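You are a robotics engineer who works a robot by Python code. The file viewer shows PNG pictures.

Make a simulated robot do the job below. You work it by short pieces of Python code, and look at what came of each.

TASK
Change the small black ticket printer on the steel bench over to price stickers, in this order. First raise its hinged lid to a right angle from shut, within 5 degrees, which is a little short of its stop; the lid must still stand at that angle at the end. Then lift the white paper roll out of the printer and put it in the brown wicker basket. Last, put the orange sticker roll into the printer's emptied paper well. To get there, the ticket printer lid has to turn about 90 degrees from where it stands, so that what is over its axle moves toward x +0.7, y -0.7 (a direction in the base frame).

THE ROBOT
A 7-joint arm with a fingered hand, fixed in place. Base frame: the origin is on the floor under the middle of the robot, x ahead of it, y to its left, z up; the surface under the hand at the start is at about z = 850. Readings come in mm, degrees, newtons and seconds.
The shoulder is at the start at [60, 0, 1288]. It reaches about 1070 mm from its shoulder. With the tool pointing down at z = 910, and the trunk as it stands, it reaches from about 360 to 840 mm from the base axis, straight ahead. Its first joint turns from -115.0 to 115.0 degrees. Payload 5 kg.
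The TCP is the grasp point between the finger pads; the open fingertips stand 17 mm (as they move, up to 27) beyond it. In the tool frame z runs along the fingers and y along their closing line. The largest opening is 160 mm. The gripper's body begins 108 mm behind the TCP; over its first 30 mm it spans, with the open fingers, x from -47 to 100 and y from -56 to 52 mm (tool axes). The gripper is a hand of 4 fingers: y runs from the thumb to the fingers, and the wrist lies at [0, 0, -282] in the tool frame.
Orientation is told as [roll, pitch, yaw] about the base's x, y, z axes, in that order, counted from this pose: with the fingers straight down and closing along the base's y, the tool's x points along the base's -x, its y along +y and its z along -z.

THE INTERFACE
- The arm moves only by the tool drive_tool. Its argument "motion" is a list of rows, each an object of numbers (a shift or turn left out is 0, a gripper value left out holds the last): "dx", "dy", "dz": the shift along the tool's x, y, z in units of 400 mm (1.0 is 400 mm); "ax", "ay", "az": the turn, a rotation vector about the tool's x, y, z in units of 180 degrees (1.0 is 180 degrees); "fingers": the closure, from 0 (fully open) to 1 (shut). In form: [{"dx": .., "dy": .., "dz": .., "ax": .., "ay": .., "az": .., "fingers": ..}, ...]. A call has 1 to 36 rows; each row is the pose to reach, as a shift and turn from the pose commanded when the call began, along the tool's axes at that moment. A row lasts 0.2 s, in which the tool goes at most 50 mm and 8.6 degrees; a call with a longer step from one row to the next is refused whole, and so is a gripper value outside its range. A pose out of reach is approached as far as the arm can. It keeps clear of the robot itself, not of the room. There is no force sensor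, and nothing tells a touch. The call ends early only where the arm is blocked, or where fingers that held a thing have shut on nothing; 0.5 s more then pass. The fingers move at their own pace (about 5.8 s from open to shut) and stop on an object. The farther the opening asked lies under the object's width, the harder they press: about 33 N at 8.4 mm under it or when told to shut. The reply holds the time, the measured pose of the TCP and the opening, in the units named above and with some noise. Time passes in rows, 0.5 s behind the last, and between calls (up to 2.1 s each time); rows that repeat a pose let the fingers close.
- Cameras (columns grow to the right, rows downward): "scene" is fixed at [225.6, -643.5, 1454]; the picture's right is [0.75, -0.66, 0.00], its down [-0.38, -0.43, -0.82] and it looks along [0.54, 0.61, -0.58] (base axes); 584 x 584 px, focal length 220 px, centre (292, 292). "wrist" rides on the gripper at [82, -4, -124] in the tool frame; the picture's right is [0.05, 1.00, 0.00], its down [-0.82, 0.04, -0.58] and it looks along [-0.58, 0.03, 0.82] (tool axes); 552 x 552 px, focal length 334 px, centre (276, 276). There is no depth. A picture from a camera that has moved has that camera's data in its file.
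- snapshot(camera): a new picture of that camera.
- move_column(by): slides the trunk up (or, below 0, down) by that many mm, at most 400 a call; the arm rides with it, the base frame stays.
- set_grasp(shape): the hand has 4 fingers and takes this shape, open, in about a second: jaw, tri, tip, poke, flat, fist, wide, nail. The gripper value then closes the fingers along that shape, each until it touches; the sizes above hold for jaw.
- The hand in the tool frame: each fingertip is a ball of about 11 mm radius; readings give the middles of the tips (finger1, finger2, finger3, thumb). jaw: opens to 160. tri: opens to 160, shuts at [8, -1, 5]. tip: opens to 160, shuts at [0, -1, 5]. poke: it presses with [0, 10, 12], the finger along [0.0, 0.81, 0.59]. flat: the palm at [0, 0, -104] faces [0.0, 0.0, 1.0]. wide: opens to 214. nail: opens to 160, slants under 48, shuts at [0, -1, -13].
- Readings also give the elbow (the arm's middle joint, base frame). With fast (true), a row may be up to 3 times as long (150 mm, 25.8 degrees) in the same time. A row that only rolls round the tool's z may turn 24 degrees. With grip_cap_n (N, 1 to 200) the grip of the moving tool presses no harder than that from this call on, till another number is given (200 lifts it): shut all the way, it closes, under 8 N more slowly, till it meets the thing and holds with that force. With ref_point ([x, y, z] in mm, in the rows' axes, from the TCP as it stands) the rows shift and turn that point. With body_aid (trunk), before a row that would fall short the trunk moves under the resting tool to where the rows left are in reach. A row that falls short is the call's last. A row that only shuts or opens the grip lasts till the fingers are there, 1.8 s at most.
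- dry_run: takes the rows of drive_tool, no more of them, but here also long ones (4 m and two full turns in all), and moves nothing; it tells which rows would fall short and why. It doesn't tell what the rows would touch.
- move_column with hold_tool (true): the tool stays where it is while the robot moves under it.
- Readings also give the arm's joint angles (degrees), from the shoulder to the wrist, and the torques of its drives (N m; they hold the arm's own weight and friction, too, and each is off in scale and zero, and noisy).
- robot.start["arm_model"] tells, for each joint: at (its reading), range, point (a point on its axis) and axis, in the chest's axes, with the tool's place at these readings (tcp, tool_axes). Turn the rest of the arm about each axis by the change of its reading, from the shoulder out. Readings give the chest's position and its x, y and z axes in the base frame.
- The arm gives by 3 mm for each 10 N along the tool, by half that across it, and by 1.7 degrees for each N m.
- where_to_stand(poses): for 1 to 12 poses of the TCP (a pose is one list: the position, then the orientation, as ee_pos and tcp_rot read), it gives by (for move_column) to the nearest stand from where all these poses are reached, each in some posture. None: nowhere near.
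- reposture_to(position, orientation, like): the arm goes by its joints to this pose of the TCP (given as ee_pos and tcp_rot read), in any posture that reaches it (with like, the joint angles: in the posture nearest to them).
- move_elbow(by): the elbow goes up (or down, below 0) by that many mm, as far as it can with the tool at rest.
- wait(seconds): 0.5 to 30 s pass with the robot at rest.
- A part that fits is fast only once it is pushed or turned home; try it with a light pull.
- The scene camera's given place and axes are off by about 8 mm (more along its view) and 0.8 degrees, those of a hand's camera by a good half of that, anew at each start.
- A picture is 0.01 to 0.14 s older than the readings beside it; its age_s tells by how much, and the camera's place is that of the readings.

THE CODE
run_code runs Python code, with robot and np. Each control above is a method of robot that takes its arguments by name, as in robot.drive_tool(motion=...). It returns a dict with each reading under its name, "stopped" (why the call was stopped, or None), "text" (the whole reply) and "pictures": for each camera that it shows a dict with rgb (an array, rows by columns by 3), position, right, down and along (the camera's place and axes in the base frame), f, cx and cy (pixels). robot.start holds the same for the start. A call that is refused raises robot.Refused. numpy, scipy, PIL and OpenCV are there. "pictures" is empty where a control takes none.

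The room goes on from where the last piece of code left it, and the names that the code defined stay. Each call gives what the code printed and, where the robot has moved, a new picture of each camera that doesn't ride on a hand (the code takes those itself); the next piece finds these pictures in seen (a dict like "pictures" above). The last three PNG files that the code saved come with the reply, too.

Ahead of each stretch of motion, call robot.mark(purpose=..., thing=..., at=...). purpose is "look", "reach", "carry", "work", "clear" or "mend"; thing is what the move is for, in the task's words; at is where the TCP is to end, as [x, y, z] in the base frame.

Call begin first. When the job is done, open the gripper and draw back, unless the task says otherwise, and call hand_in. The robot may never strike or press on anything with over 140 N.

Request:
begin()

```text
The code runs in /workdir/runs/start0.
t: 0.0
ee_pos: [374.9, -447.1, 1319.0]
tcp_rot: [0.0, 0.0, 0.1]
opening: 159.9
shape: jaw
fingertips: [[29.6, 90.1, 7.0], [0.0, 90.3, 6.8], [-29.9, 90.6, 7.0], [0.2, -92.7, 4.5]]
joint angles: [74.2, 18.9, 25.0, 84.6, -36.1, 93.6, -166.8]
joint torques: [-2.27, -27.32, 0.06, -12.86, 0.27, 0.36, -0.42]
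elbow: [117.9, -144.5, 1644.0]
trunk travel left (down, up): [-897.0, 93.0]
chest position: [-0.1, 0.4, 1288.3]
chest axes: [[1.0, 0.0002, 0.0], [-0.0002, 1.0, 0.0001], [0.0, -0.0001, 1.0]]
at 0 s; pictures: scene
```

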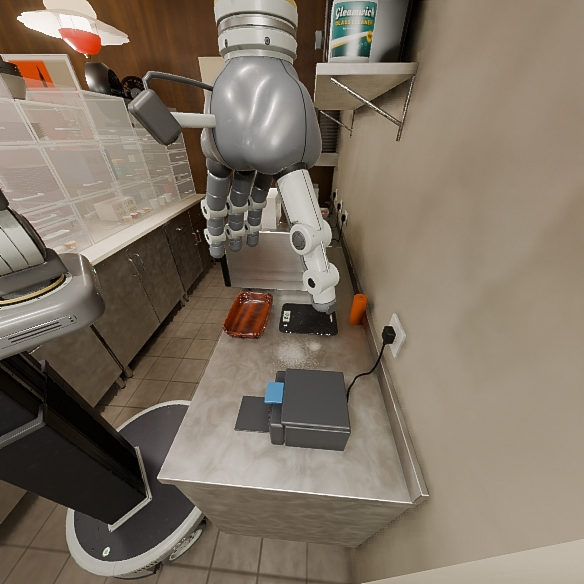

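```python
from PIL import Image
import json
print(robot.start.keys())
print(robot.start['arm_model'])
r=robot.snapshot(camera='scene'); s0=r['pictures']['scene']
r=robot.snapshot(camera='wrist'); w0=r['pictures']['wrist']
print(r['text'])
for p in (s0,w0): print({k:v for k,v in p.items() if k!='rgb'})
Image.fromarray(w0['rgb']).resize((1104,1104),Image.LANCZOS).save('w0.png')
Image.fromarray(s0['rgb']).crop((200,270,420,490)).resize((1100,1100),Image.LANCZOS).save('s0.png')
```

```text
dict_keys(['stopped', 'text', 't', 'ee_pos', 'tcp_rot', 'opening', 'shape', 'fingertips', 'joint angles', 'joint torques', 'elbow', 'trunk travel left (down, up)', 'chest position', 'chest axes', 'pictures', 'arm_model'])
{'at': [74.17, 18.87, 24.96, 84.56, -36.05, 93.64, -166.81], 'range': [[-112.0, 112.0], [-18.0, 155.0], [-147.0, 147.0], [2.0, 147.0], [-164.0, 164.0], [-164.0, 164.0], [-172.0, 172.0]], 'point': [[60.0, 0.1, -99.9], [60.0, 0.1, 0.1], [70.2, -36.0, 109.9], [119.4, -148.4, 354.6], [201.7, -250.6, 367.5], [374.2, -447.5, 313.5], [374.2, -447.5, 243.5]], 'axis': [[0.0, -0.0001, -1.0], [0.9621, 0.2728, 0.0], [0.0882, -0.3111, 0.9463], [0.7633, 0.6315, 0.1365], [0.6455, -0.7365, -0.2021], [0.8434, 0.1972, -0.4998], [0.0004, -0.0001, -1.0]], 'slides': [False, False, False, False, False, False, False], 'tcp': [374.3, -447.5, 31.7], 'tool_axes': [[-1.0, 0.0003, -0.0004], [0.0003, 1.0, -0.0001], [0.0004, -0.0001, -1.0]]}
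taken
{'position': array([ 225.6, -643.5, 1454. ]), 'right': array([ 0.7517, -0.6596,  0.    ]), 'down': array([-0.38  , -0.433 , -0.8174]), 'along': array([ 0.5391,  0.6144, -0.5761]), 'f': 219.6, 'cx': 292.0, 'cy': 292.0, 'age_s': 0.025}
{'position': array([ 292.8, -450.5, 1442.8]), 'right': array([-5.150e-02,  9.987e-01,  1.000e-04]), 'down': array([0.8144, 0.0419, 0.5788]), 'along': array([ 0.578 ,  0.0299, -0.8155]), 'f': 333.9, 'cx': 276.0, 'cy': 276.0, 'age_s': 0.05}
at 0 s; pictures: w0.png, s0.png
```

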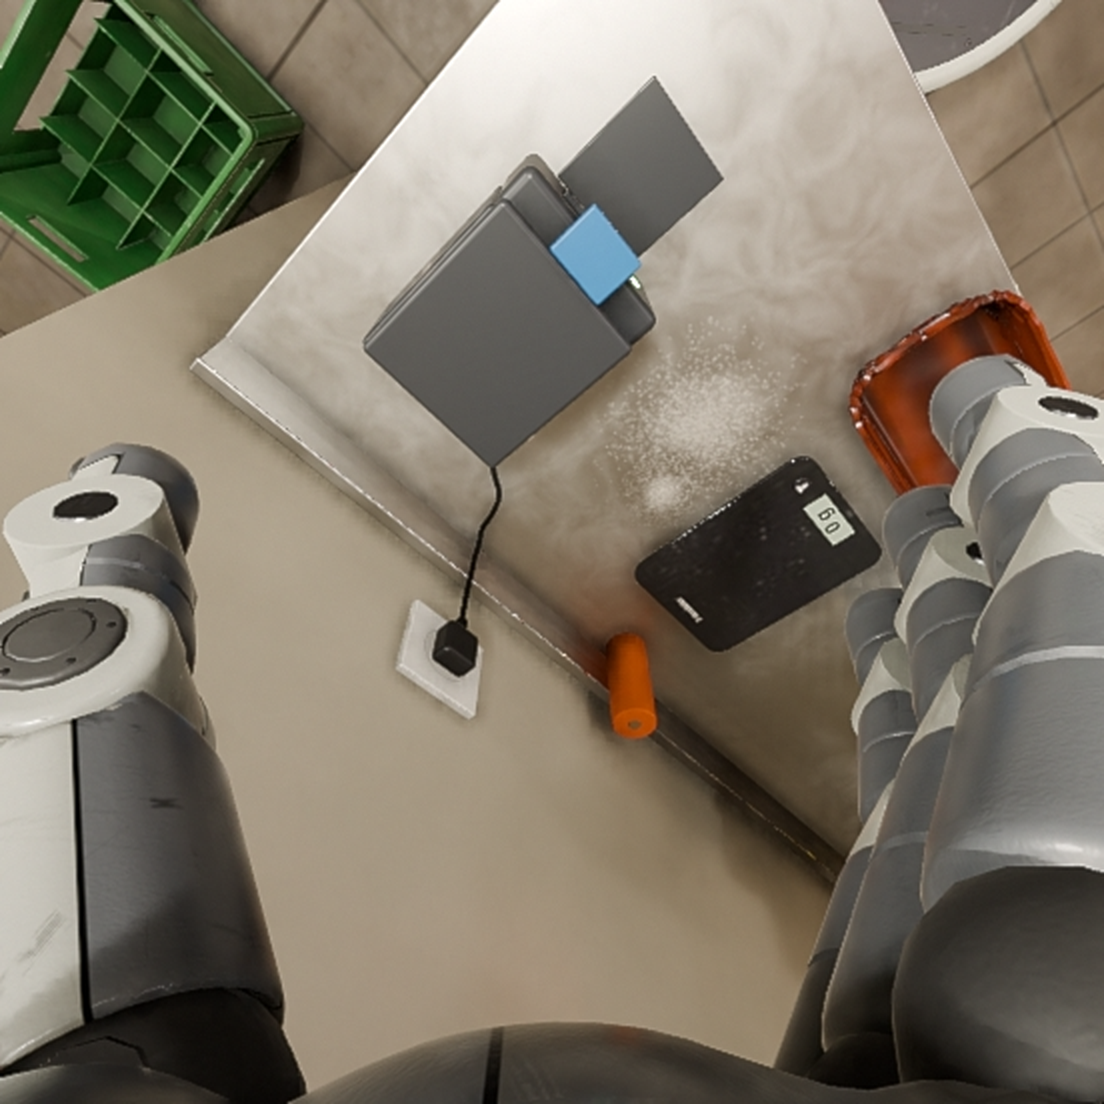

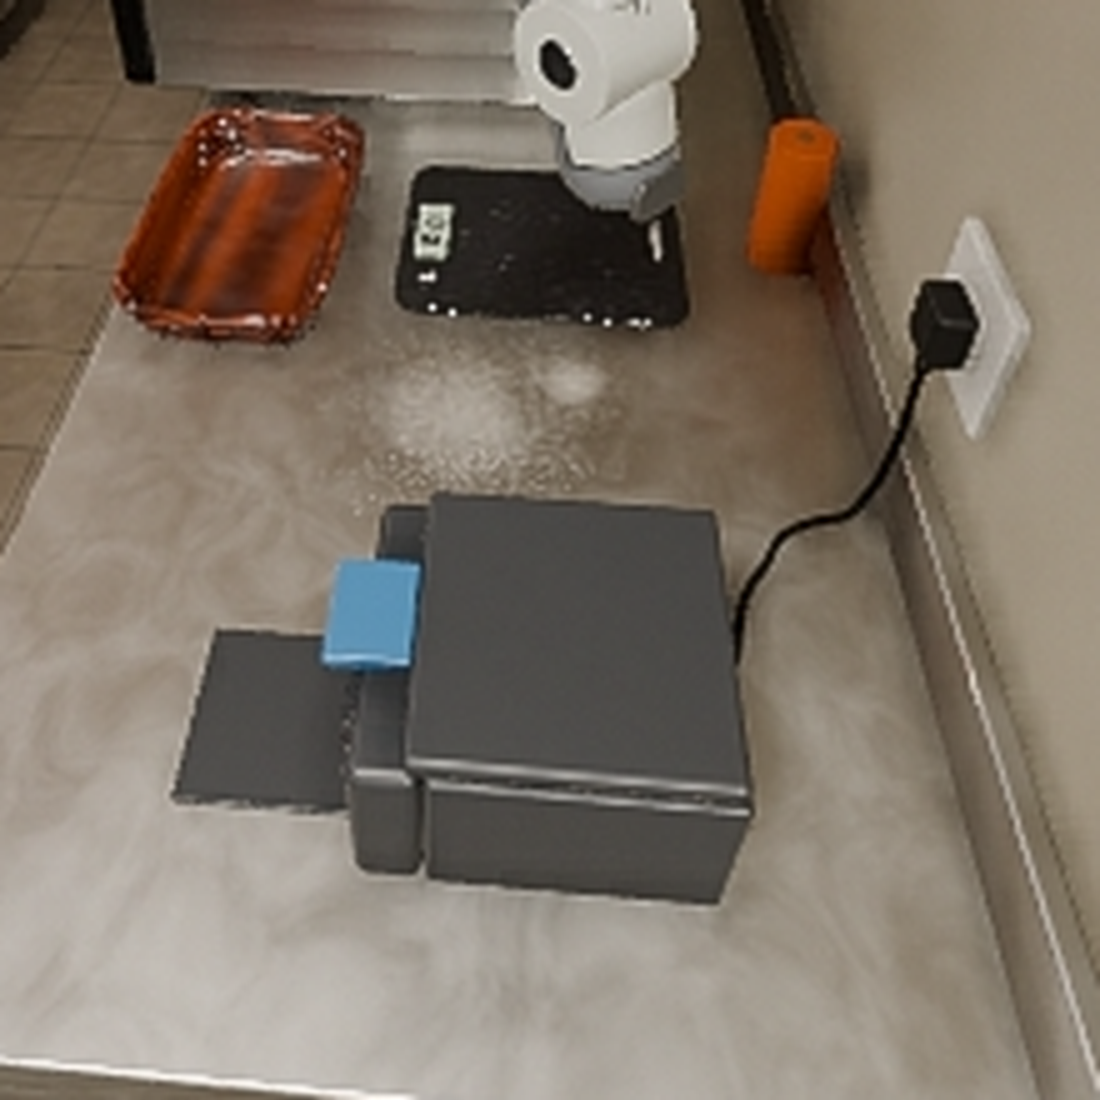

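```python
from PIL import ImageDraw
def snap(cam,n=4):
    ps=[robot.snapshot(camera=cam)['pictures'][cam] for i in range(n)]
    p=dict(ps[-1]); p['rgb']=np.mean([q['rgb'] for q in ps],0).astype(np.uint8)
    for k in ('position','right','down','along'): p[k]=np.mean([q[k] for q in ps],0)
    return p
def crop(p,box,name,size=1100,grid=True,pts=None,gamma=1):
    x0,y0,x1,y1=box; s=size/max(x1-x0,y1-y0)
    a=(255*(p['rgb']/255.)**gamma).astype(np.uint8)
    im=Image.fromarray(a).crop(box).resize((int((x1-x0)*s),int((y1-y0)*s)),Image.BICUBIC)
    d=ImageDraw.Draw(im)
    st=10 if x1-x0<=250 else 50
    if grid:
        for x in range((x0//st+1)*st,x1,st):
            d.line([((x-x0)*s,0),((x-x0)*s,10)],fill='yellow'); d.text(((x-x0)*s-8,12),str(x),fill='yellow')
        for y in range((y0//st+1)*st,y1,st):
            d.line([(0,(y-y0)*s),(10,(y-y0)*s)],fill='yellow'); d.text((12,(y-y0)*s-5),str(y),fill='yellow')
    if pts is not None:
        for P in pts:
            u,v=proj(p,P); u=(u-x0)*s; v=(v-y0)*s
            d.ellipse([u-2,v-2,u+2,v+2],fill='lime')
    im.save(name)
def ray(p,u,v):
    d=p['along']+p['right']*(u-p['cx'])/p['f']+p['down']*(v-p['cy'])/p['f']; return np.array(p['position']),d/np.linalg.norm(d)
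def proj(p,P):
    d=np.array(P)-p['position']; z=d@p['along']; return np.array([p['cx']+p['f']*(d@p['right'])/z,p['cy']+p['f']*(d@p['down'])/z])
def onz(p,u,v,z):
    o,d=ray(p,u,v); return o+d*(z-o[2])/d[2]
def tri(*obs):
    A=np.zeros((3,3));b=np.zeros(3)
    for p,u,v in obs:
        o,d=ray(p,u,v); M=np.eye(3)-np.outer(d,d); A+=M;b+=M@o
    X=np.linalg.solve(A,b); return X,[np.round(proj(p,X)-[u,v],1) for p,u,v in obs]
np.set_printoptions(precision=1,suppress=True)
s0=snap('scene',6); w0=snap('wrist',6)
crop(s0,(225,350,365,460),'a.png',1260,gamma=.8); crop(w0,(170,30,380,240),'b.png',1260,gamma=.8)
crop(s0,(0,0,584,584),'c.png',1168)
```

```text
at 0 s; pictures: a.png, b.png, c.png
```

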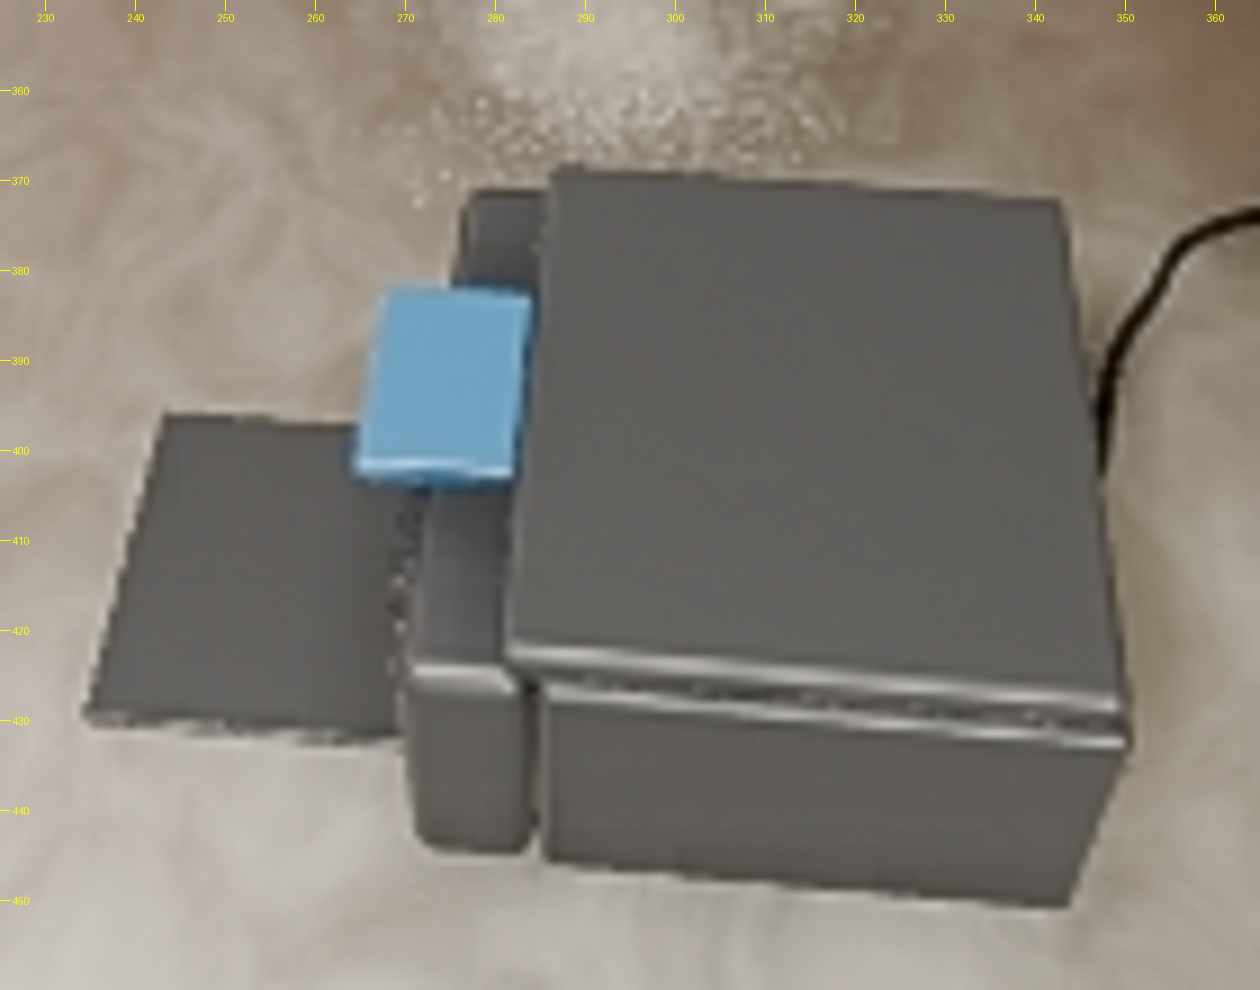

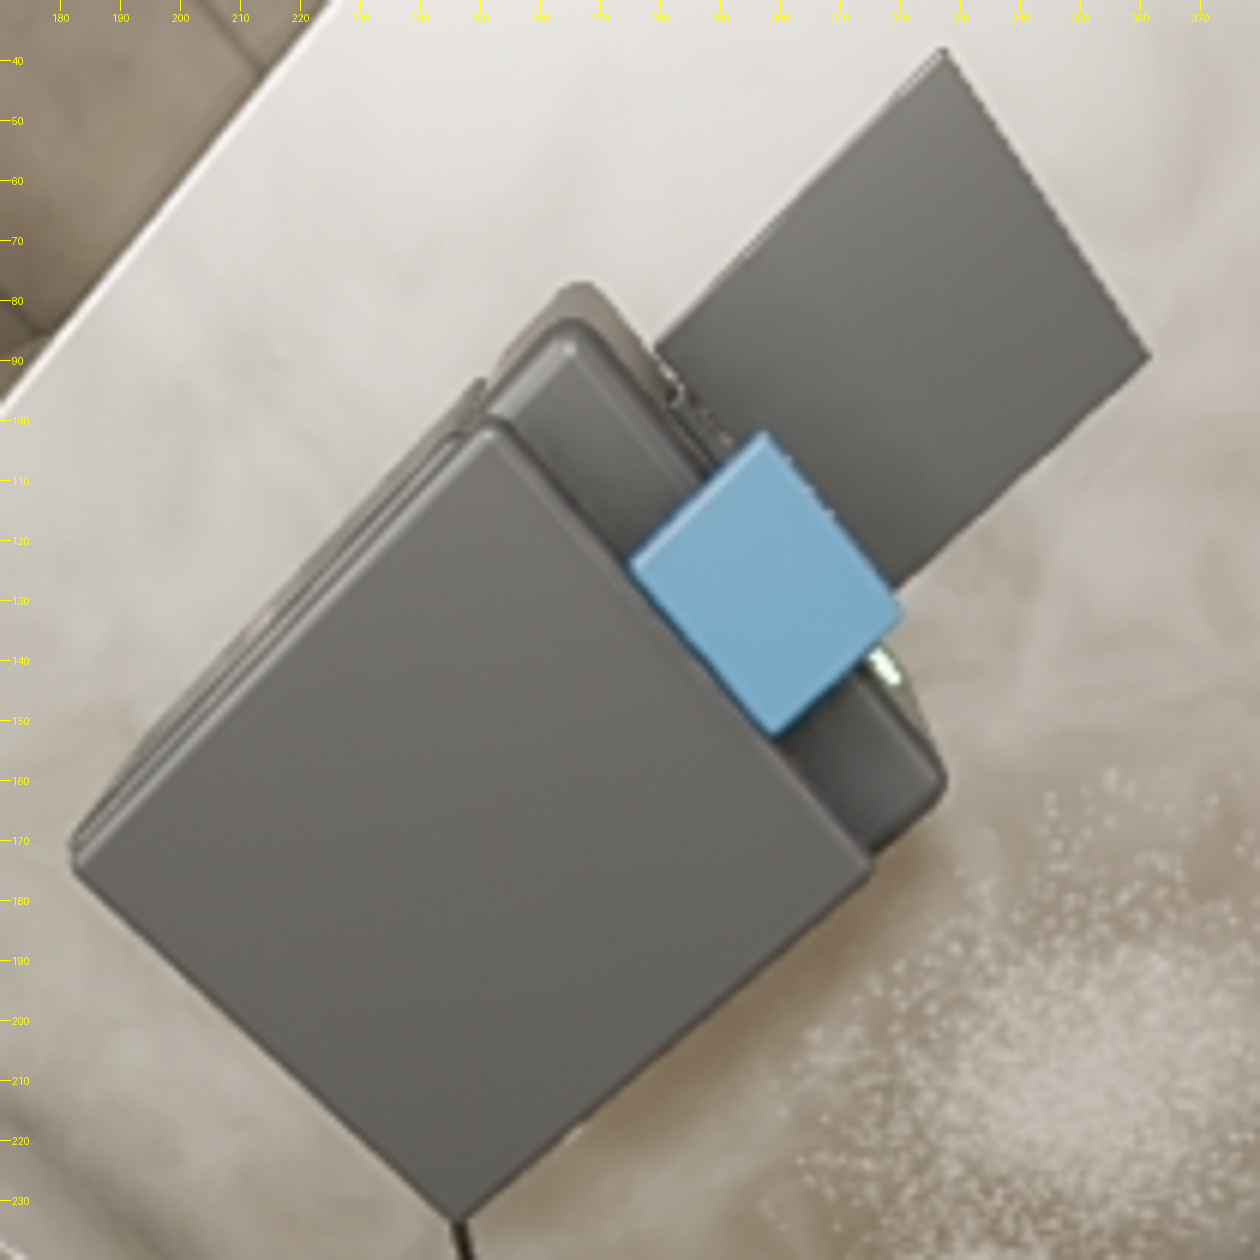

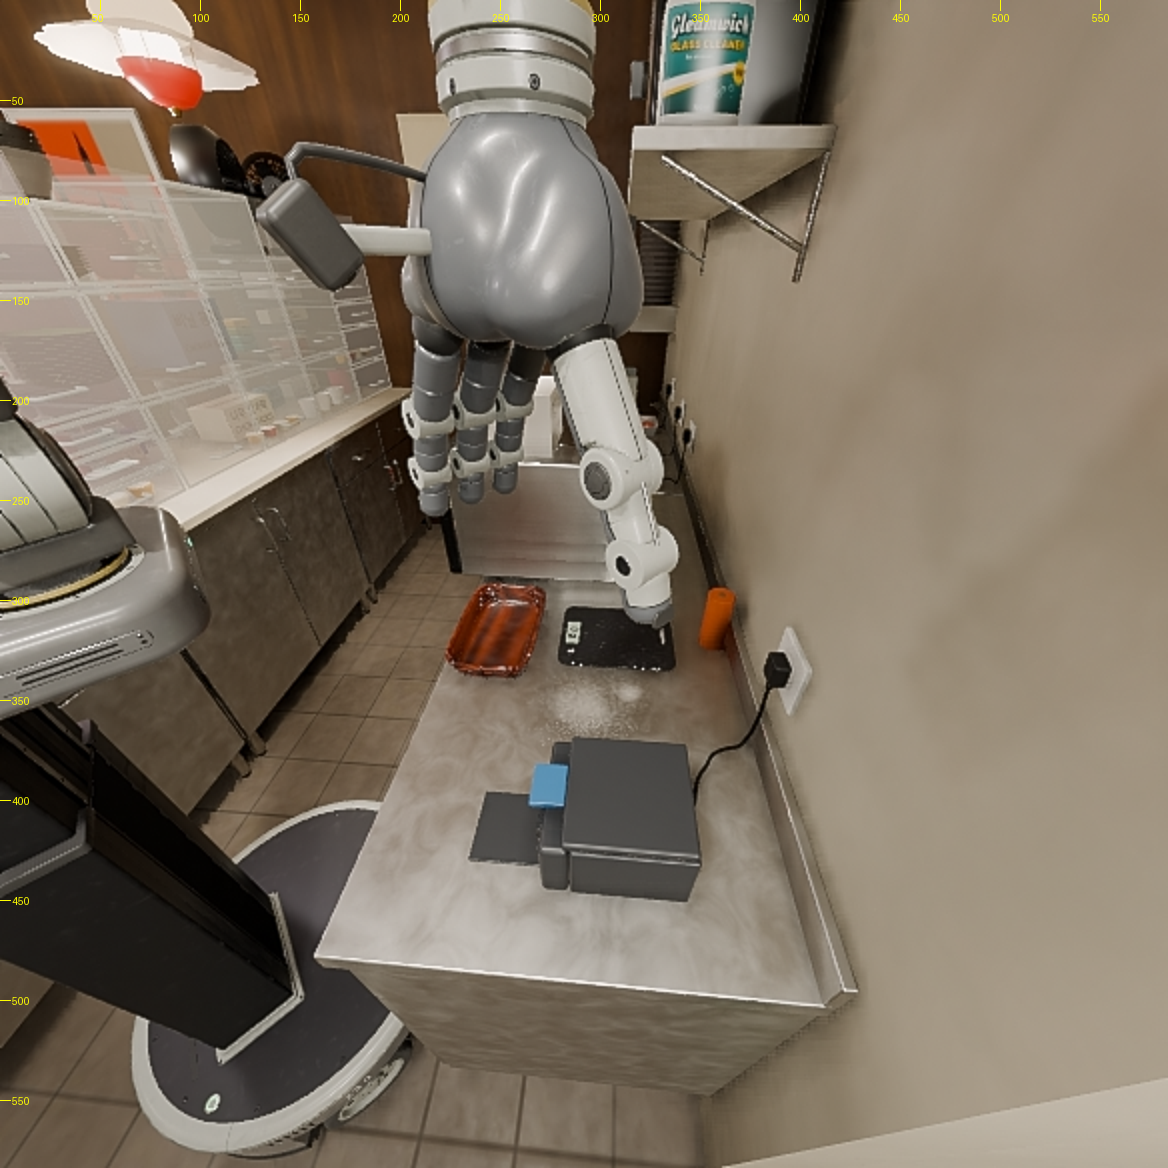

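```python
M={'lid nf':((281.6,422),(252,101.5)),'lid nb':((350,427.3),(182.5,174)),'lid fb':((343,372),(246.3,233.8)),'lid ff':((286.3,368.5),(315.8,174.8)),
'tab nf':((264.5,401.3),(297.2,102)),'tab ff':((267.8,381.5),(320.5,132)),'tab fb':((284,382.8),(298.7,153)),'tab nb':((282,402.2),(274.8,124)),
'tray nf':((234.5,429),(327,38)),'tray ff':((243.2,395.7),(361.7,89.2)),'orange top':((360.9,297.3),(317,362)),'splash':((428,495.5),(95.5,183)),'splash2':((422.5,495.5),(99,179)),'flour':((314.5,346),(332,246))}
for k,(a,b) in M.items(): print(k,*tri((s0,*a),(w0,*b)))
for k,a in {'corner':(158,478),'corner2':(412,502.5),'base nb':(343.8,451),'base nf':(285.3,445.5),'edge':(222,336),'orange base':(356,324.5)}.items(): print(k,onz(s0,*a,850))
crop(s0,(210,270,380,360),'a.png',1260,gamma=.8); crop(w0,(280,130,552,390),'b.png',1260,gamma=.8)
```

```text
lid nf [ 351.3 -474.9  992.3] [array([ 2. , -1.2]), array([ 1.1, -4. ])]
lid nb [ 446.5 -569.4  988.6] [array([ 1.5, -1.1]), array([ 0.6, -2.6])]
lid fb [ 534.3 -482.5  989.8] [array([ 0.9, -0.7]), array([ 0.5, -1.7])]
lid ff [ 435.6 -388.2  996. ] [array([ 1.3, -0.8]), array([ 1. , -2.8])]
tab nf [ 348.6 -420.8  997.5] [array([ 1.9, -0.9]), array([ 1.3, -3.8])]
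tab ff [ 380.3 -389.2  999.7] [array([ 1.6, -0.8]), array([ 1.3, -3.4])]
tab fb [ 408.  -413.6  995.2] [array([ 1.7, -1. ]), array([ 1.1, -3.4])]
tab nb [ 374.8 -446.5  997.3] [array([ 1.6, -0.9]), array([ 1. , -3.2])]
tray nf [ 283.7 -381.8  901.2] [array([ 2. , -0.9]), array([ 1.5, -4.2])]
tray ff [ 340.7 -324.   899.6] [array([ 1.6, -0.7]), array([ 1.4, -3.3])]
orange top [ 806.8 -342.7 1003.1] [array([ 0.2, -0.2]), array([ 0.1, -0.6])]
splash [ 486.4 -721.4  931.4] [array([ 2. , -1.7]), array([ 0.6, -3. ])]
splash2 [ 480.1 -715.2  929.6] [array([ 2.1, -1.8]), array([ 0.6, -3.1])]
flour [ 601.8 -328.6  898.3] [array([ 0.5, -0.4]), array([ 0.4, -1.1])]
corner [ 110.6 -333.9  850. ]
corner2 [ 485.8 -715.1  850. ]
base nb [ 453.8 -568.4  850. ]
base nf [ 357.5 -468.8  850. ]
edge [407.9 -41.1 850. ]
orange base [ 833.8 -333.2  850. ]
at 0 s; pictures: a.png, b.png
```

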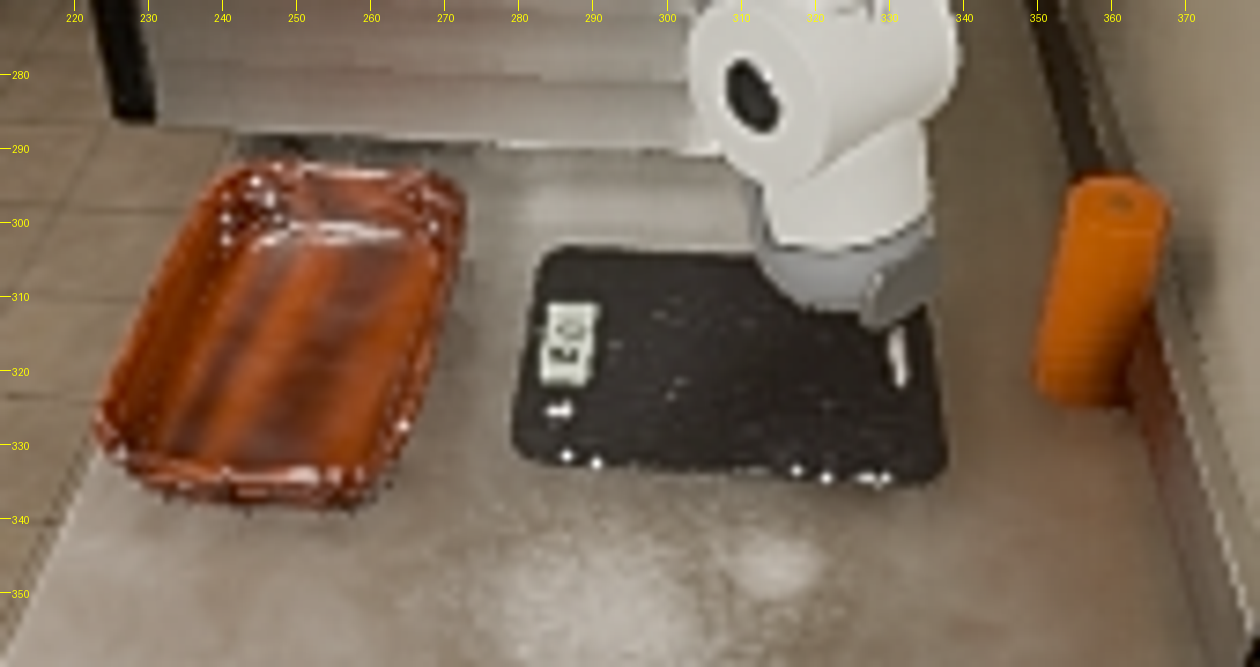

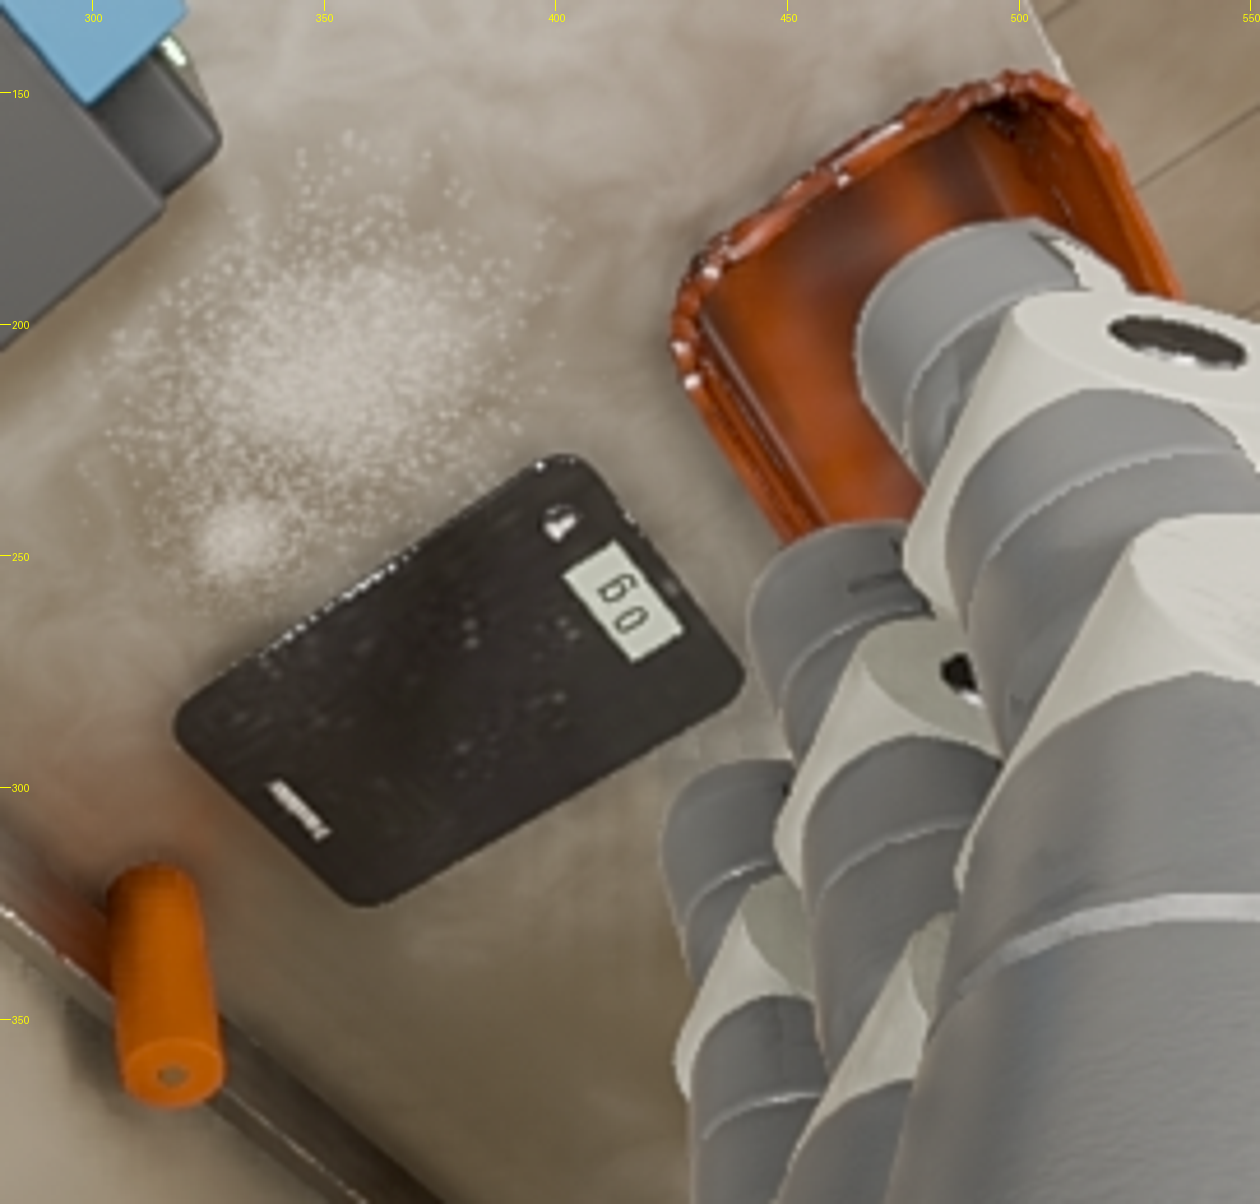

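```python
from scipy.spatial.transform import Rotation as Rot, Slerp
R0=np.diag([-1.,1,-1])
def rpy2R(a): return Rot.from_euler('xyz',a,degrees=True).as_matrix()@R0
def R2rpy(R): return Rot.from_matrix(R@R0.T).as_euler('xyz',degrees=True)
st=robot.start
P=np.array(st['ee_pos']);R=rpy2R(st['tcp_rot'])
tips=[P+R@np.array(t) for t in st['fingertips']]
def ball(p,C,r=11):
    d=C-p['position']; d/=np.linalg.norm(d); a=np.cross(d,[0.3,.5,.1]);a/=np.linalg.norm(a);b=np.cross(d,a)
    return [C]+[C+r*(a*np.cos(t)+b*np.sin(t)) for t in np.linspace(0,6.28,24)]
crop(s0,(190,160,350,320),'a.png',1120,pts=sum([ball(s0,t) for t in tips],[]))
crop(w0,(0,0,552,552),'b.png',1104,pts=sum([ball(w0,t) for t in tips],[]))
np.set_printoptions(precision=4)
print(R.T@(w0['position']-P),R.T@w0['right'],R.T@w0['down'],R.T@w0['along'])
r=robot.snapshot(camera='wrist'); print(r.keys()); print(r['pictures']['wrist']['position'],w0['position'])
np.set_printoptions(precision=1)
print([m for m in dir(robot) if not m.startswith('_')])
```

```text
[  82.1058   -3.2567 -123.8   ] [ 0.0498  0.9988 -0.0001] [-0.8145  0.0405 -0.5788] [-0.5781  0.0289  0.8155]
dict_keys(['stopped', 'text', 'taken', 'pictures'])
[ 292.8 -450.5 1442.8] [ 292.8 -450.5 1442.8]
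['Refused', 'start']
at 0 s; pictures: a.png, b.png
```

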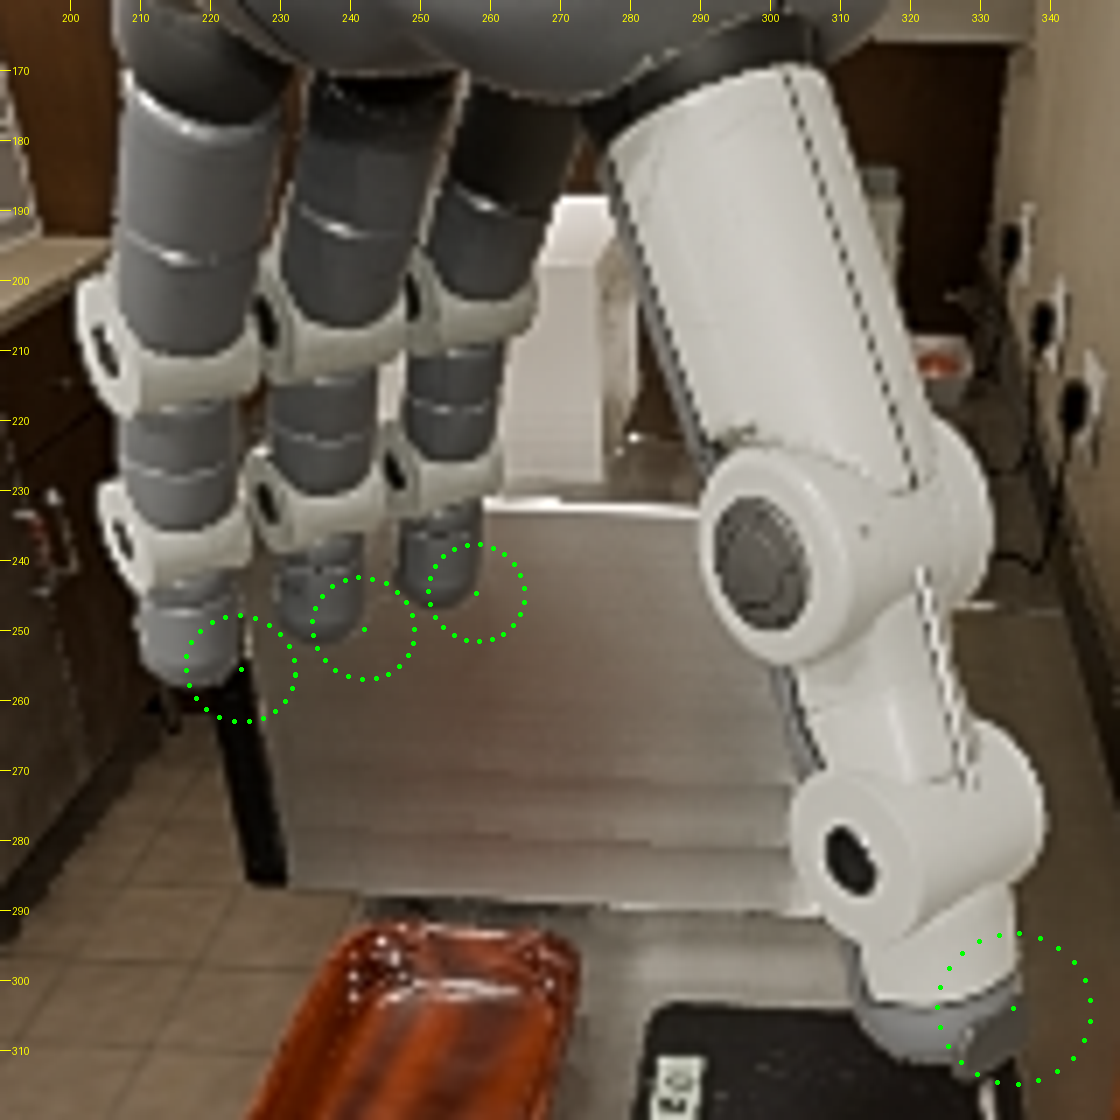

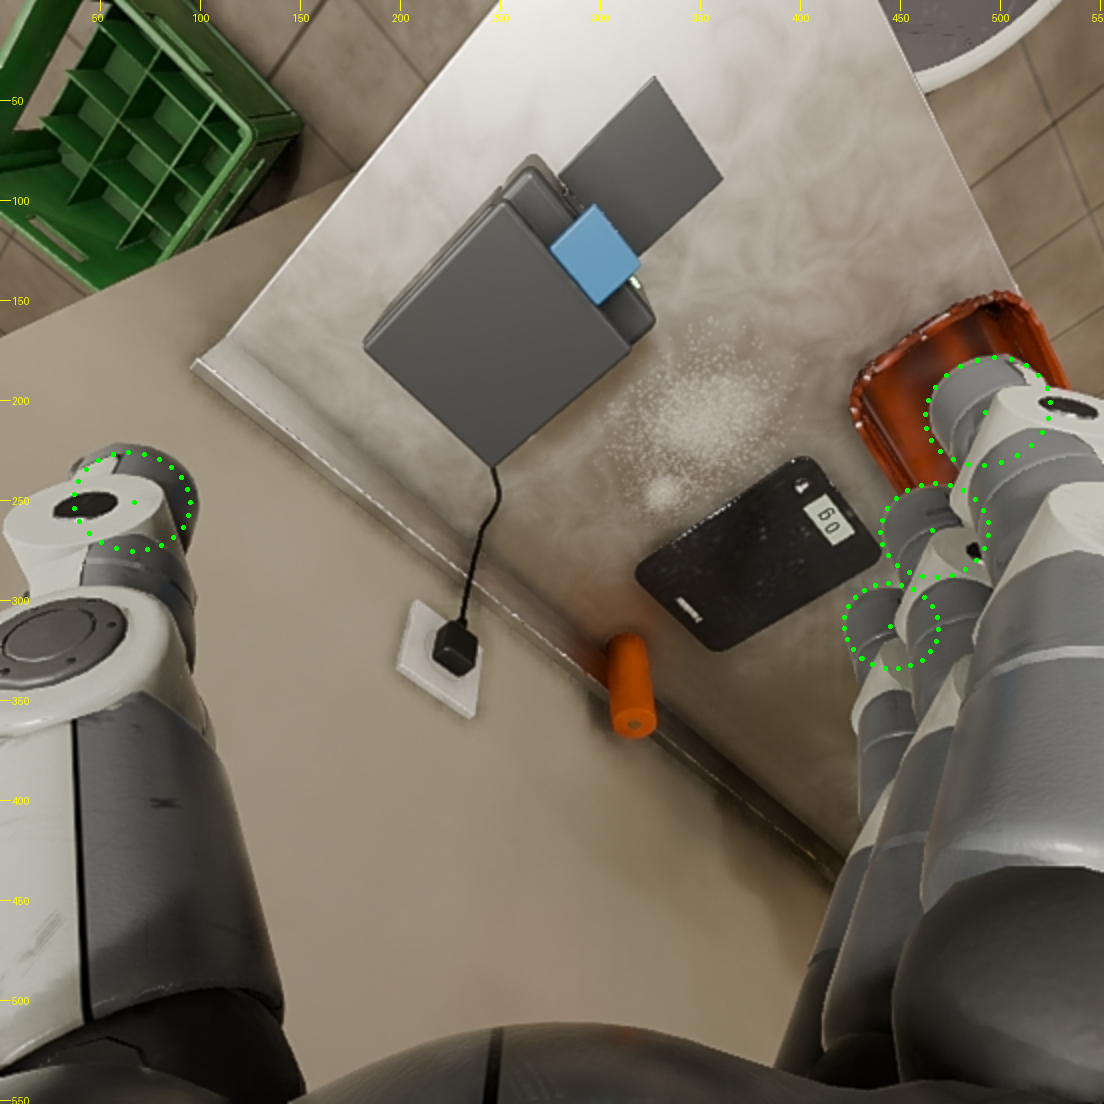

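```python
c=np.sqrt(.5)
B=np.array([[c,c,0],[-c,c,0],[0,0,1.]])  # columns e (to wall), h (along bench), z
def W(v): return B@np.array(v,float)
def L(v): return B.T@np.array(v,float)
E,H,Z=B.T
def rot(ax,deg): return Rot.from_rotvec(np.array(ax)/np.linalg.norm(ax)*np.radians(deg)).as_matrix()
Rd=np.column_stack([H,E,-Z])   # fingers down, thumb on the robot's side
def Rtilt(t): return rot(H,-t)@Rd
print(L(Rtilt(40)[:,2])*100,R2rpy(Rd))
cmd={'P':np.array([374.6,-447.3,1319.4]),'R':rpy2R([0,0,0]),'f':0.}
def rows_of(poses,P0=None,Rr=None):
    P0=cmd['P'] if P0 is None else P0; Rr=cmd['R'] if Rr is None else Rr
    out=[]
    for q in poses:
        d=Rr.T@(q[0]-P0)/400; a=Rot.from_matrix(Rr.T@q[1]).as_rotvec()/np.pi
        row=dict(zip(['dx','dy','dz','ax','ay','az'],map(float,np.r_[d,a])))
        if len(q)>2 and q[2] is not None: row['fingers']=float(np.clip(q[2],0,1))
        out.append(row)
    return out
for k,(a,b) in M.items(): print(k,L(onz(w0,*b,950 if k[:3] in('lid','tab') else 850)))
for t in (36,45):
    poses=[(W([520,-50,1150]),rpy2R([0,0,-70])),(W([480,-40,960]),Rtilt(t)),(W([540,-40,930]),Rtilt(t)),(W([600,-40,1060]),Rtilt(t)),(W([700,-40,1110]),Rtilt(20))]
    r=robot.dry_run(motion=rows_of(poses)); print(r['text'])
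```

```text
[ 64.3   0.  -76.6] [   0.    0. -135.]
lid nf [594.1 -82.7 950. ]
lid nb [738.5 -83.  950. ]
lid fb [738.9  51.4 950. ]
lid ff [592.   50.7 950. ]
tab nf [550.2 -42.3 950. ]
tab ff [550.1   7.9 950. ]
tab fb [590.7   9.4 950. ]
tab nb [590.3 -42.2 950. ]
tray nf [470. -63. 850.]
tray ff [469.1  25.3 850. ]
orange top [914.4 482.7 850. ]
splash [ 912.1 -172.7  850. ]
splash2 [ 900.7 -172.4  850. ]
flour [671.8 221.8 850. ]
every row is in reach
fingertips at the last pose, as now bent (base frame): [[549.0, -564.0, 1134.0], [528.0, -585.0, 1134.0], [507.0, -606.0, 1134.0], [406.0, -463.0, 1075.0]]
would fall short: row 2 (row 2: joint 4 at its end (1 is at the shoulder); short by 29.0 mm and 12.0 degrees; another posture of the arm reaches the last pose; with body_aid the robot looks for a place from which the rows are in reach)
fingertips at the last pose, as now bent (base frame): [[549.0, -564.0, 1134.0], [528.0, -585.0, 1134.0], [507.0, -606.0, 1134.0], [406.0, -463.0, 1075.0]]
at 0 s; pictures: scene
```

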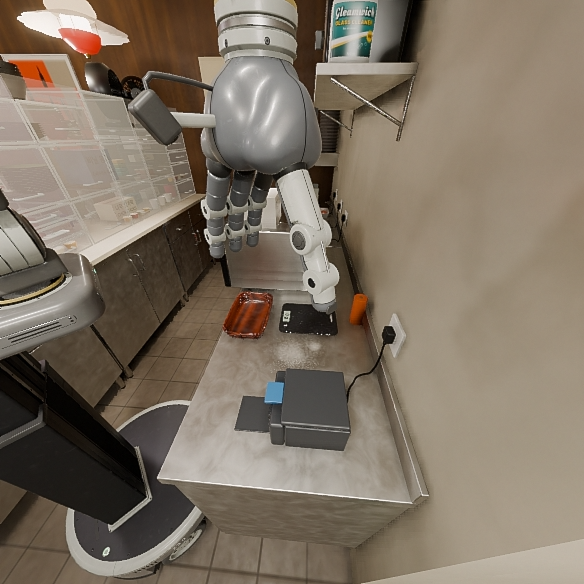

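```python
robot.mark(purpose='reach',thing='ticket printer lid',at=W([535,-17,925]).tolist())
r=robot.set_grasp(shape='poke'); print(r['text'])
s1=snap('scene',3); w1=snap('wrist',3)
P=np.array(r['ee_pos']);R=rpy2R(r['tcp_rot'])
tips=[P+R@np.array(t) for t in r['fingertips']]
r1=r
crop(s1,(120,60,380,320),'a.png',1040,pts=sum([ball(s1,t) for t in tips],[]))
crop(w1,(0,0,552,552),'b.png',1104,pts=sum([ball(w1,t) for t in tips],[]))
```

```text
t: 1.6
ee_pos: [374.8, -447.3, 1319.1]
tcp_rot: [0.0, 0.0, 0.1]
opening: 0.2
shape: poke
fingertips: [[29.9, 12.6, -38.9], [-0.2, 15.6, -35.5], [-29.7, 12.8, -38.2], [-0.3, 2.1, 4.3]]
joint angles: [74.2, 18.9, 25.0, 84.5, -36.1, 93.7, -166.8]
joint torques: [-2.14, -27.09, 0.04, -12.79, 0.23, 0.23, -0.39]
elbow: [117.9, -144.5, 1644.0]
trunk travel left (down, up): [-897.0, 93.0]
chest position: [-0.1, 0.3, 1288.3]
chest axes: [[1.0, 0.0, 0.0], [0.0, 1.0, 0.0001], [0.0, -0.0001, 1.0]]
at 2 s; pictures: scene, a.png, b.png
```

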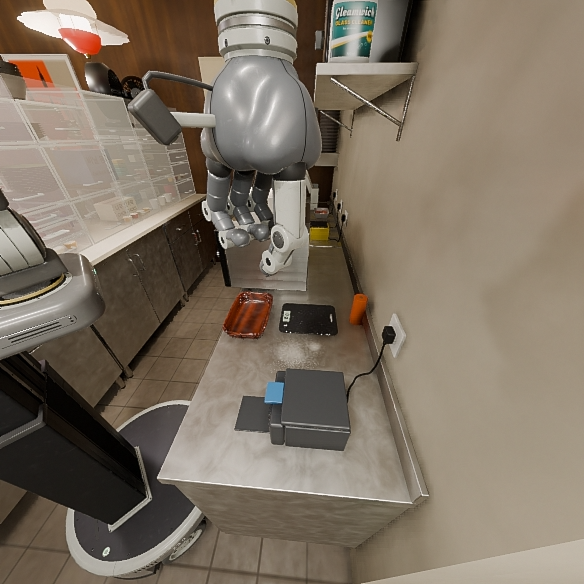

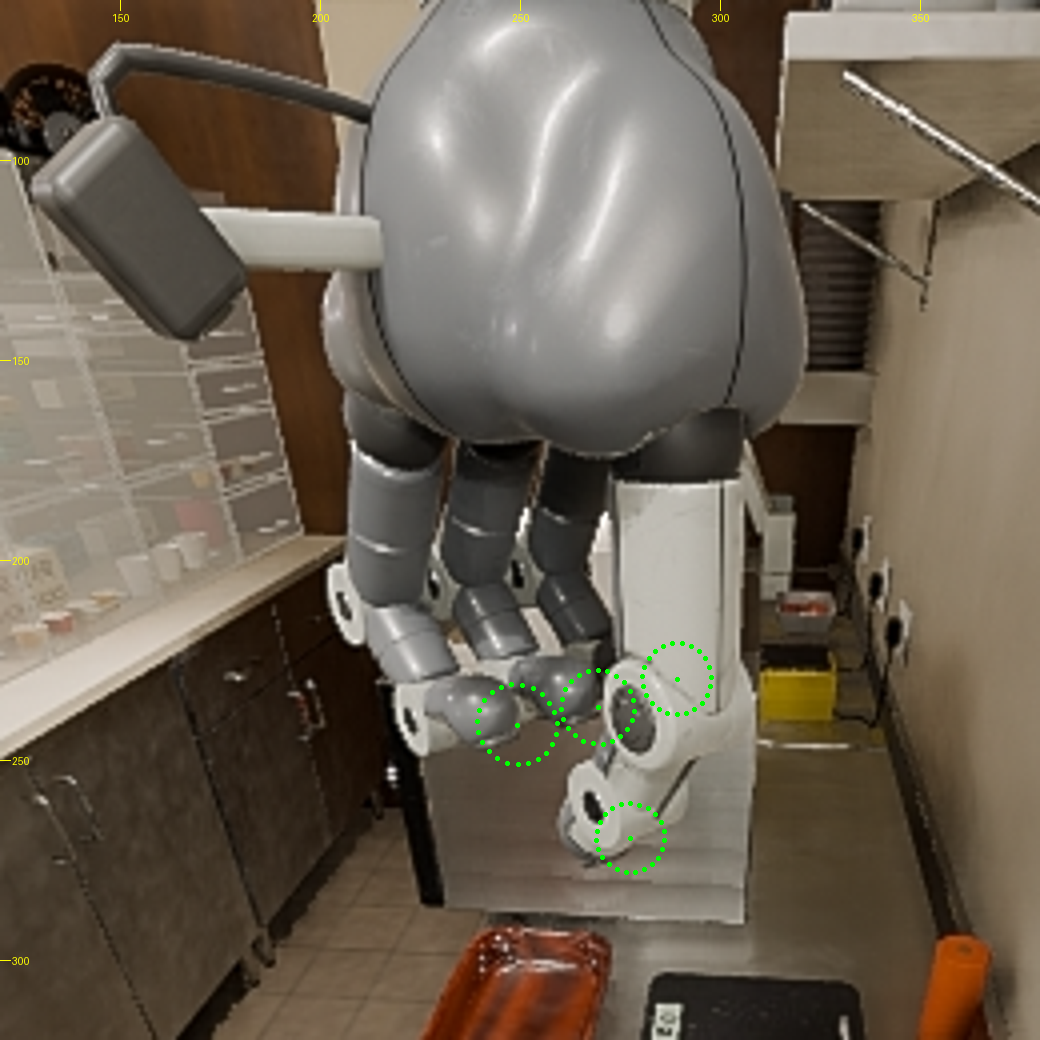

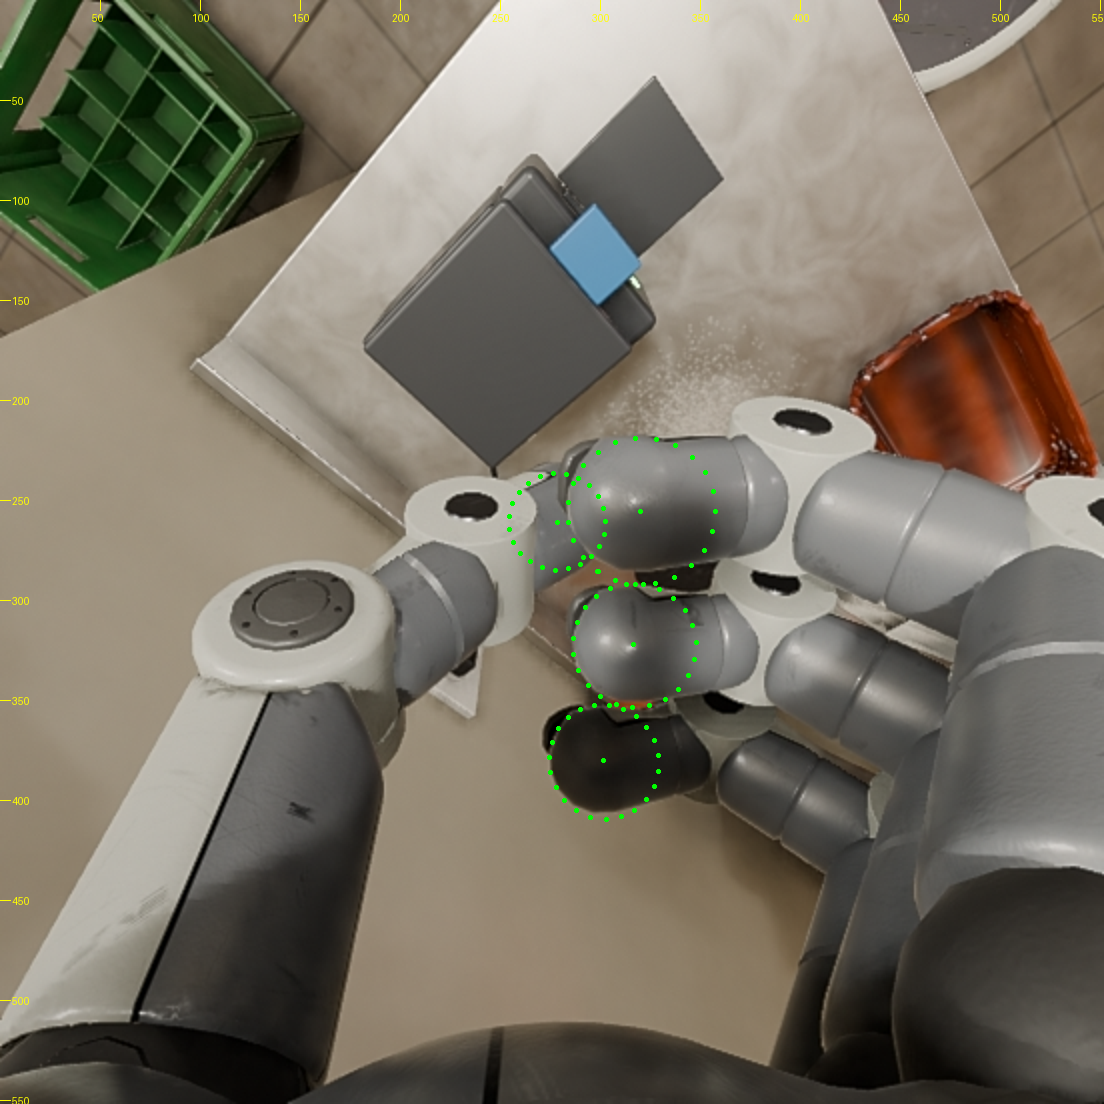

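```python
from scipy.interpolate import PchipInterpolator, CubicSpline
from scipy.spatial.transform import RotationSpline
def ang(Ra,Rb): return np.degrees(Rot.from_matrix(Ra.T@Rb).magnitude())
def path(wps,v=38,w=7.5,ramp=3,start=None):
    """smooth rows through waypoints (P,R[,f]) from the commanded pose"""
    s_=start or (cmd['P'],cmd['R'],cmd['f'])
    Ps=[s_[0]];Rs=[s_[1]];fs=[s_[2]];usef=False
    for q in wps:
        Ps.append(np.array(q[0],float));Rs.append(q[1])
        if len(q)>2: usef=True
        fs.append(q[2] if len(q)>2 else fs[-1])
    T=np.r_[0,np.cumsum([max(np.linalg.norm(Ps[i+1]-Ps[i])/v,ang(Rs[i],Rs[i+1])/w,1e-3) for i in range(len(Ps)-1)])]
    fp=PchipInterpolator(T,np.array([L(p) for p in Ps])); fr=Slerp(T,Rot.from_matrix(np.array(Rs)))
    tt=np.linspace(0,T[-1],600); pp=fp(tt); rr=fr(tt)
    ds=np.maximum(np.linalg.norm(np.diff(pp,axis=0),axis=1)/v,np.degrees((rr[:-1].inv()*rr[1:]).magnitude())/w)+1e-9
    S=np.r_[0,np.cumsum(ds)]
    n=1
    while True:
        sp=np.array([min(1,(i+1)/ramp,(n-i)/ramp) for i in range(n)])
        if sp.sum()>=S[-1]: break
        n+=1
    ts=np.clip(np.interp(np.cumsum(sp)/sp.sum()*S[-1],S,tt),0,T[-1])
    return [(W(fp(t)),fr(t).as_matrix(),float(np.interp(t,T,fs)) if usef else None) for t in ts]
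last={}
def go(poses,**kw):
    global last
    r=robot.drive_tool(motion=rows_of(poses),**kw); last=r
    cmd['P']=poses[-1][0].copy();cmd['R']=poses[-1][1].copy()
    for q in poses:
        if len(q)>2 and q[2] is not None: cmd['f']=q[2]
    P=np.array(r['ee_pos']);R=rpy2R(r['tcp_rot'])
    print(r['text']); print('stopped',r['stopped'],'| local',L(P),'err',L(P-cmd['P']),round(ang(R,cmd['R']),2))
    return r
views={}
def look(name,r=None,n=3):
    r=r or last
    views[name]=dict(s=snap('scene',n),w=snap('wrist',n),P=np.array(r['ee_pos']),R=rpy2R(r['tcp_rot']),ft=np.array(r['fingertips']),q=r['joint angles'])
    return views[name]
views['0']=dict(s=s0,w=w0,P=np.array(st['ee_pos']),R=rpy2R(st['tcp_rot']),ft=np.array(st['fingertips']))
views['1']=dict(s=s1,w=w1,P=np.array(r1['ee_pos']),R=rpy2R(r1['tcp_rot']),ft=np.array(r1['fingertips']))
cmd['P']=np.array([374.8,-447.2,1319.1]); cmd['R']=rpy2R([0,0,0.05])
Rm=Slerp([0,1],Rot.from_matrix([cmd['R'],Rtilt(32)]))(.55).as_matrix()
pA=path([(W([520,-30,1130]),Rm)])
print(len(pA),robot.dry_run(motion=rows_of(pA+[(W([505,-17,945]),Rtilt(32)),(W([550,-17,925]),Rtilt(32))]))['text'])
go(pA); v=look('A')
crop(v['w'],(0,0,552,552),'b.png',1104)
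```

```text
13 every row is in reach
fingertips at the last pose, as now bent (base frame): [[391.0, -374.0, 964.0], [373.0, -397.0, 964.0], [349.0, -416.0, 964.0], [379.0, -404.0, 923.0]]
t: 4.8
ee_pos: [344.1, -389.7, 1132.4]
tcp_rot: [18.1, -10.7, -74.4]
opening: 0.2
shape: poke
fingertips: [[30.2, 14.4, -38.8], [0.2, 14.5, -40.9], [-30.4, 14.1, -38.7], [-0.9, 0.7, 3.9]]
joint angles: [79.1, 12.1, 17.6, 126.1, 15.0, 35.2, -108.1]
joint torques: [-2.61, -21.77, -0.52, -10.6, 0.57, 0.2, -0.4]
elbow: [92.0, -113.2, 1657.6]
joints allow a turn about the tool's z of: [360.0, -80.0]
trunk travel left (down, up): [-897.0, 93.0]
chest position: [-0.1, 0.4, 1288.3]
chest axes: [[1.0, 0.0, 0.0], [0.0, 1.0, 0.0001], [0.0, -0.0001, 1.0]]
stopped None | local [ 518.9  -32.2 1132.4] err [-1.1 -2.2  2.4] 0.1
at 5 s; pictures: scene, b.png
```

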